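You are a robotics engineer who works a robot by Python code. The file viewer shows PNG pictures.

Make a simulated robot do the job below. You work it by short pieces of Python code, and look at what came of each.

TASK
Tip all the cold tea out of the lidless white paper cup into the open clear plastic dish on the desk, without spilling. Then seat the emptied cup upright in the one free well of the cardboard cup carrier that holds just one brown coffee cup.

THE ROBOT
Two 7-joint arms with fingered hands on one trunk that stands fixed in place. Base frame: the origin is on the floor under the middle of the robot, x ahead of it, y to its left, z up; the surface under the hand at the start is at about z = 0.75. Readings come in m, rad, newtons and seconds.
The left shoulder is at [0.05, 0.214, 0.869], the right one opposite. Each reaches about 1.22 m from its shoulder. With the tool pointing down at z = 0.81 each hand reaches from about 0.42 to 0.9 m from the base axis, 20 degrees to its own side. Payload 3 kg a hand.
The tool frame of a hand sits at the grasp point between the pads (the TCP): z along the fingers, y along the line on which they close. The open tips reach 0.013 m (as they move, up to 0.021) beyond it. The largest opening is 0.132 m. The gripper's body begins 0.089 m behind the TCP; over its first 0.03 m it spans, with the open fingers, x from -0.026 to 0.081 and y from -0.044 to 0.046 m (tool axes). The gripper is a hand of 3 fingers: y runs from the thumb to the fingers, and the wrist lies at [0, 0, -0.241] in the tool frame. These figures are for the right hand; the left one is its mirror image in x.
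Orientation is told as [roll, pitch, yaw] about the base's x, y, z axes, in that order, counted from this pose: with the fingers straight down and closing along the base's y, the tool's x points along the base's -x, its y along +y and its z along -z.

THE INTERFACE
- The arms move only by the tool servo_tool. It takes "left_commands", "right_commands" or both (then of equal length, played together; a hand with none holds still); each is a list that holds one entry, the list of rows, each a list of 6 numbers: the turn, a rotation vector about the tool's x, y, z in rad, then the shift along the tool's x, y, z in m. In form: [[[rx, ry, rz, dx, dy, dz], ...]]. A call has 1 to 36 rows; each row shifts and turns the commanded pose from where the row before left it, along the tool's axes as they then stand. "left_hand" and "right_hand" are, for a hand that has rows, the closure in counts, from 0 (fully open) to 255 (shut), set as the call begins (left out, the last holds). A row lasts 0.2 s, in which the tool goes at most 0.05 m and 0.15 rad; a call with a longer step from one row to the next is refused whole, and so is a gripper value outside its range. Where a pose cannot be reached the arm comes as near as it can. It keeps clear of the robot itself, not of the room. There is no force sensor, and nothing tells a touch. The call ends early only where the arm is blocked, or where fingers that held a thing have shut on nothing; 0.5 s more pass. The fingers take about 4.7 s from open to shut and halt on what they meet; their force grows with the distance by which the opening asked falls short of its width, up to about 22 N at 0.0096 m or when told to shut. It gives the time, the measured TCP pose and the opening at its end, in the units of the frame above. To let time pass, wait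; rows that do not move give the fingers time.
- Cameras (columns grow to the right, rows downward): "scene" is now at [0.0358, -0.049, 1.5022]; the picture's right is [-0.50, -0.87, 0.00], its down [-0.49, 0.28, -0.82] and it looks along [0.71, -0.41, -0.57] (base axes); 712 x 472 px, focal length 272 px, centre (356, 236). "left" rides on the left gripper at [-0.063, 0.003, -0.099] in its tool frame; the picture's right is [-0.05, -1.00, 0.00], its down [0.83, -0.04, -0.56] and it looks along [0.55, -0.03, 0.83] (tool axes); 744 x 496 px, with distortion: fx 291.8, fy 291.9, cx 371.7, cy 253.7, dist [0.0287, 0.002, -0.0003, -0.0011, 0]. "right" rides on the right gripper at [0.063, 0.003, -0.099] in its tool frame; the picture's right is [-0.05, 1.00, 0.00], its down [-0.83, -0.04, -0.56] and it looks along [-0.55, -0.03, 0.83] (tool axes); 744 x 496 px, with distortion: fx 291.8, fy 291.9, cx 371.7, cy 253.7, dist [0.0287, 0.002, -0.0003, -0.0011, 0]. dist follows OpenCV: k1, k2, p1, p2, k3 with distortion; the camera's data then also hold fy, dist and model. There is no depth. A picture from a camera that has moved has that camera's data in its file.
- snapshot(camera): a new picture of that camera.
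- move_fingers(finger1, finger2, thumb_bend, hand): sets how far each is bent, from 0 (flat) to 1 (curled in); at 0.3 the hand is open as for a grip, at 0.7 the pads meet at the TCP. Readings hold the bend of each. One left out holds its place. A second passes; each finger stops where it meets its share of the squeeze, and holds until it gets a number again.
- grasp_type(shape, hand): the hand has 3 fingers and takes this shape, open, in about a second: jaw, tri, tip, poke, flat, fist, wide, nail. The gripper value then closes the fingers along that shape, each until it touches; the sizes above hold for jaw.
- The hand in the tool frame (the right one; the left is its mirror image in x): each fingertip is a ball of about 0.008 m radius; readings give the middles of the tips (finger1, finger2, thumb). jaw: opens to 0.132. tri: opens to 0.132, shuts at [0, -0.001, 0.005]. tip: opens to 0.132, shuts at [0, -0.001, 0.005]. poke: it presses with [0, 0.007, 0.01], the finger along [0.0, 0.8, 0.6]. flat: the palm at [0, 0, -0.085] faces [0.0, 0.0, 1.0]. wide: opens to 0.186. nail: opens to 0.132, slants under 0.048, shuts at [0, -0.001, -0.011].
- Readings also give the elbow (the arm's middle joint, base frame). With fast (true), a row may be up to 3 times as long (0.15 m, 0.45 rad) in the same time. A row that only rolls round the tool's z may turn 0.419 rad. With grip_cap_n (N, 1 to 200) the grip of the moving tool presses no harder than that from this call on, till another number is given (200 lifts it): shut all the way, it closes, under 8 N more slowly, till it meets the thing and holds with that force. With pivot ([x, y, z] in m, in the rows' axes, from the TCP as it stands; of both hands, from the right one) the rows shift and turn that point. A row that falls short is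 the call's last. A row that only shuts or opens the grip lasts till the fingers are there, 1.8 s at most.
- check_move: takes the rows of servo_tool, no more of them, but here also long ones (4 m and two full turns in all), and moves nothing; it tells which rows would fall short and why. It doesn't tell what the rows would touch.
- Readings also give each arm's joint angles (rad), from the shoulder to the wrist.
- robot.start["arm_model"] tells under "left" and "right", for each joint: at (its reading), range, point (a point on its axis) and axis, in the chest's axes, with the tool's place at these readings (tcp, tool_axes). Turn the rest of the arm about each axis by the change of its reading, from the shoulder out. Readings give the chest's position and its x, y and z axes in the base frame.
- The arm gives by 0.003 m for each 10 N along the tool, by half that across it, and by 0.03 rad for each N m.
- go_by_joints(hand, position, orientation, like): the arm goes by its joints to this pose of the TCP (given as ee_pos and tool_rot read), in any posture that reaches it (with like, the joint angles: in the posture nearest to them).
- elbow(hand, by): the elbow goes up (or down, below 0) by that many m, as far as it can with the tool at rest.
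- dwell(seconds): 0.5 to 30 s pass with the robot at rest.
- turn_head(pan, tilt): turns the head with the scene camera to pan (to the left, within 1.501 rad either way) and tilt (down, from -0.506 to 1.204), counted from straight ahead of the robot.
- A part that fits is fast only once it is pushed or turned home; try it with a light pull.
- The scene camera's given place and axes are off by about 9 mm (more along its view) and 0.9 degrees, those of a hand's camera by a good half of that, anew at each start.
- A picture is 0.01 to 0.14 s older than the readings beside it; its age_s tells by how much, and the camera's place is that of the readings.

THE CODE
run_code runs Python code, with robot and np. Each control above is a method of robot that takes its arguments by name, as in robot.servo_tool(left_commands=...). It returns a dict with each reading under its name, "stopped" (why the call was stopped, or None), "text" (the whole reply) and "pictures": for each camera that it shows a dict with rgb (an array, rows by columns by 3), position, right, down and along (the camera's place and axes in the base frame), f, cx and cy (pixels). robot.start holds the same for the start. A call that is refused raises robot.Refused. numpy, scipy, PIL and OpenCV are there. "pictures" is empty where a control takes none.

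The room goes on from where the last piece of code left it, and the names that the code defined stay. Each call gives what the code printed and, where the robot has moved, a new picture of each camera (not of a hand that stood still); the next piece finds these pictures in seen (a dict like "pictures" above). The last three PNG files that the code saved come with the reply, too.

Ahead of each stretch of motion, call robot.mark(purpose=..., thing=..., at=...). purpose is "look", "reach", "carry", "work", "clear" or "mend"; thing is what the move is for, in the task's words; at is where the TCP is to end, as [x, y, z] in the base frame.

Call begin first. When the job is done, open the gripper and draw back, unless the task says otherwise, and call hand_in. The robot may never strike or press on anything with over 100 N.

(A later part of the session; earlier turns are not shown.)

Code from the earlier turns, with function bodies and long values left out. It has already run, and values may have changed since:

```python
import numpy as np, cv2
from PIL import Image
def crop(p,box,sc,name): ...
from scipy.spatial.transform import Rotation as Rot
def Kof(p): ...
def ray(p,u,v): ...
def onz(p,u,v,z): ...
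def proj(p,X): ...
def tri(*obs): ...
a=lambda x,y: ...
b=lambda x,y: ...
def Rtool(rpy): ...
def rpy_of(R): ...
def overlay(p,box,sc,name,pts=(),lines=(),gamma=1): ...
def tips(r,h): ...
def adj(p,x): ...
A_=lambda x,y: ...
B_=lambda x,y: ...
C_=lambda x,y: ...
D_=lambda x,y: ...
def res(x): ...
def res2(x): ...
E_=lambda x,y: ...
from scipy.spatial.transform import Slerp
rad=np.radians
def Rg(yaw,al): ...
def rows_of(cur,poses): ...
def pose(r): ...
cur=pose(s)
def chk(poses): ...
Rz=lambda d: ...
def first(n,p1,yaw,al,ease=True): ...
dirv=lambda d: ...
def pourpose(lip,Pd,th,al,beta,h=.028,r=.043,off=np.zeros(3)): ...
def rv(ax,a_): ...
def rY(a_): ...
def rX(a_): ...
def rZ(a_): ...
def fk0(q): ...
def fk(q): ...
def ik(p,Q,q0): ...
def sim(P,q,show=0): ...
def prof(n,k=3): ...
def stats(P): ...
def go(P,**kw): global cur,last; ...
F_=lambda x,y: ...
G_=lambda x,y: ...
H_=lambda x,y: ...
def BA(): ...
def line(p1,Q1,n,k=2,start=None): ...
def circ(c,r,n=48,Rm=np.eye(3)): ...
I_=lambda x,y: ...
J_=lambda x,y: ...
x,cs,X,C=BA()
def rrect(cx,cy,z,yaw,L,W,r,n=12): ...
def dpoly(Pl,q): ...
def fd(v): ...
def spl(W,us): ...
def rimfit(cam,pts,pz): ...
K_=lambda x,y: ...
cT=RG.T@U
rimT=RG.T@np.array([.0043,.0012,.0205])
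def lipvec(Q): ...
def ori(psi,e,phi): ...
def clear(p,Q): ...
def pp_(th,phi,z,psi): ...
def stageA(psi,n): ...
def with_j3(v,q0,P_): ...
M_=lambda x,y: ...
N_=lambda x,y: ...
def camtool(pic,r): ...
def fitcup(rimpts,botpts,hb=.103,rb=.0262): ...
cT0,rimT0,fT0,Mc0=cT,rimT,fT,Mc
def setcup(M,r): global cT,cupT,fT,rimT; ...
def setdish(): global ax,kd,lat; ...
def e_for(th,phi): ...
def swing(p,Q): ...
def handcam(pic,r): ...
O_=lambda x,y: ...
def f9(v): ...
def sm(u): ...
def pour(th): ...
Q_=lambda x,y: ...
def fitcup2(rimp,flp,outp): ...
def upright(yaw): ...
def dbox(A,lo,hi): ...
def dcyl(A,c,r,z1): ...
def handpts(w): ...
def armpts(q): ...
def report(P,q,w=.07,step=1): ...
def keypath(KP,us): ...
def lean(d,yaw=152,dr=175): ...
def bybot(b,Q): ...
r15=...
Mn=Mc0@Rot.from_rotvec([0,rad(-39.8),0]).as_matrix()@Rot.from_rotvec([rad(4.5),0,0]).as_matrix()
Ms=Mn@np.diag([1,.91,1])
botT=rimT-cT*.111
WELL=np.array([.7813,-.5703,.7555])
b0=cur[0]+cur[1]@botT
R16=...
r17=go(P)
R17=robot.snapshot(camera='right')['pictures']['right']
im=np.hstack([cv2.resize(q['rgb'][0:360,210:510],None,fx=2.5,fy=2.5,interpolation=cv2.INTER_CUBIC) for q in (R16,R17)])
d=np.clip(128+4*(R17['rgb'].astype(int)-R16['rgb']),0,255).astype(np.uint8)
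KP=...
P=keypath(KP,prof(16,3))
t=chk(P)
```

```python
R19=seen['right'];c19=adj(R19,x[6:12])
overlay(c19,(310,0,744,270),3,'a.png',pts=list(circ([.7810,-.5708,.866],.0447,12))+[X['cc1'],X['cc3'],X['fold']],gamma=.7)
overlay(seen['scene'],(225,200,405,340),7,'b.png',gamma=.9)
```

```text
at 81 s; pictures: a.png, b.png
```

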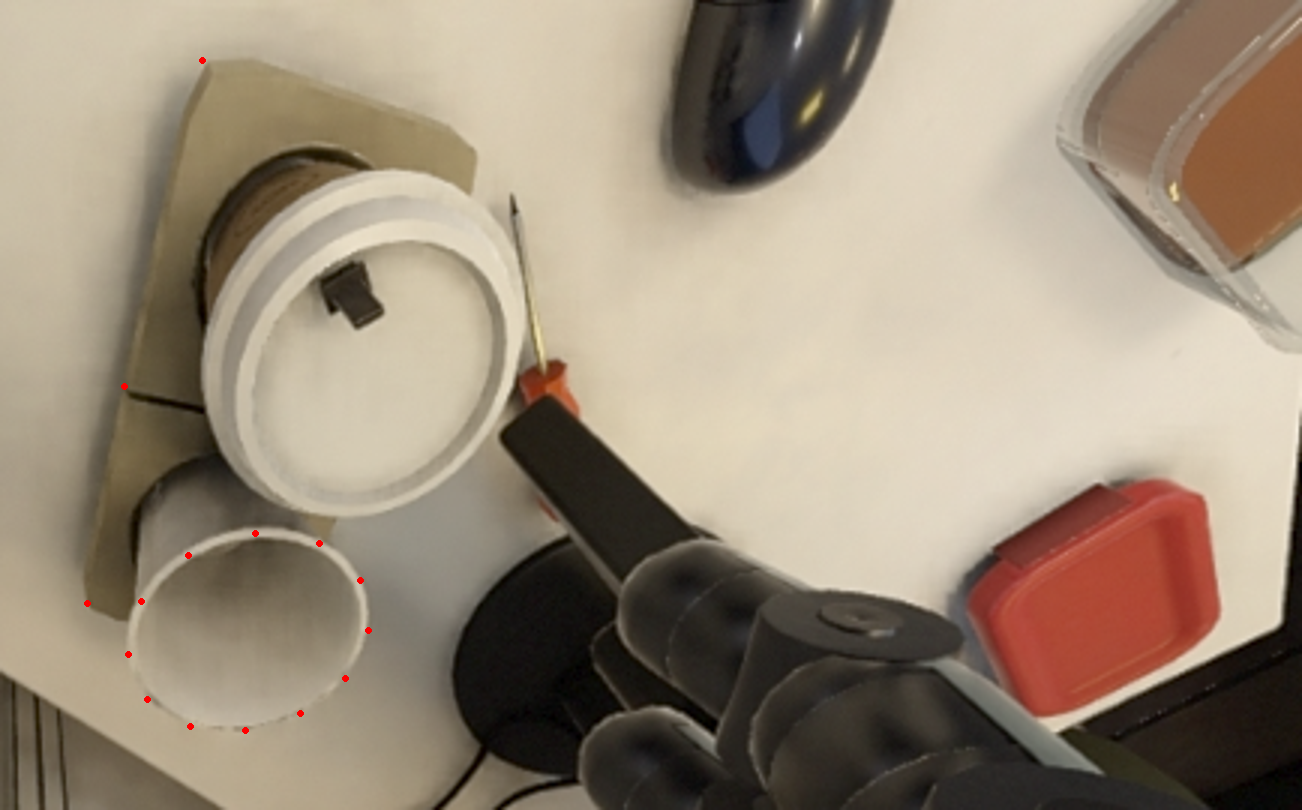

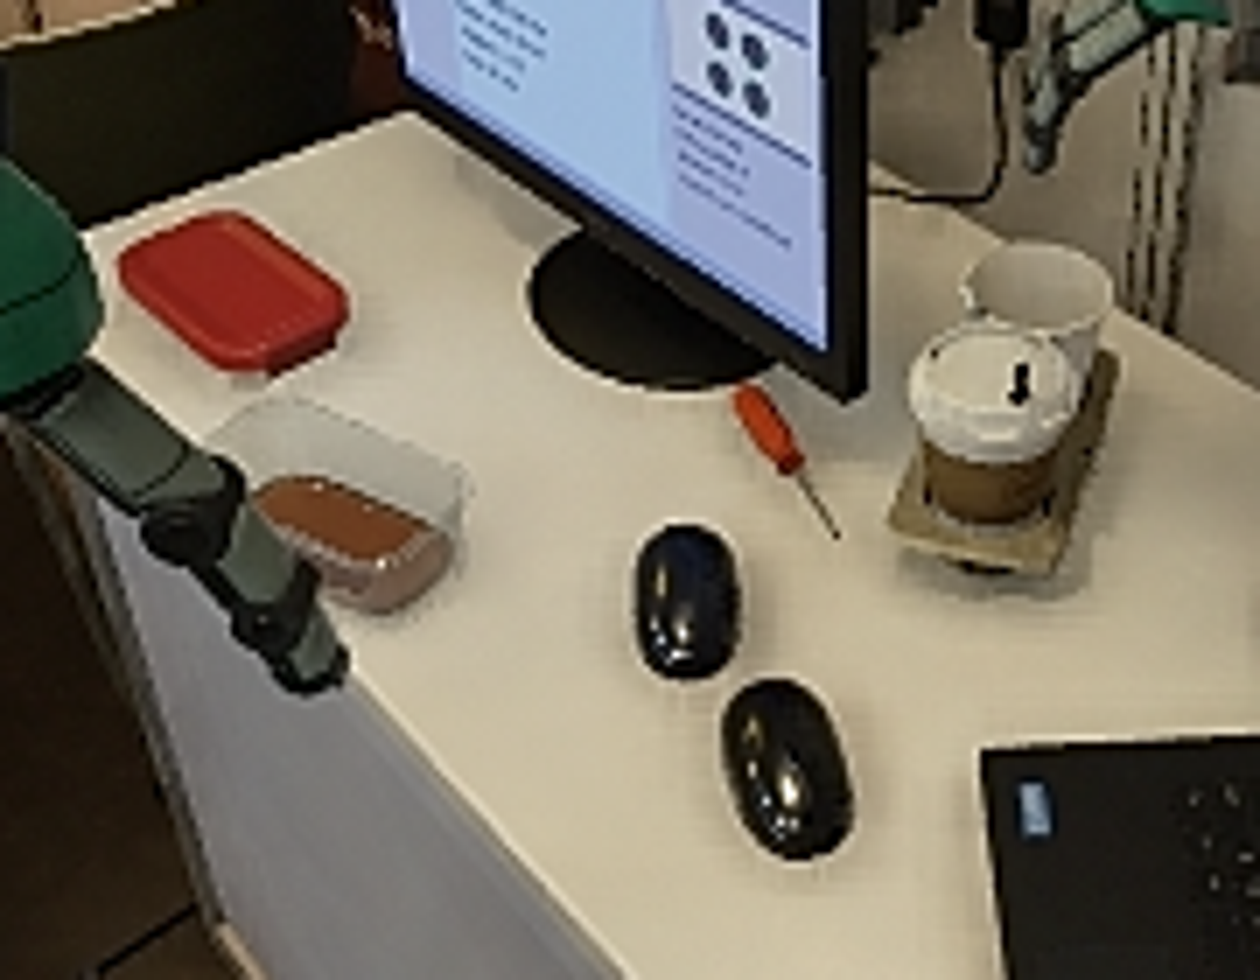

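Request:
hand_in()

```text
Handed in.
```

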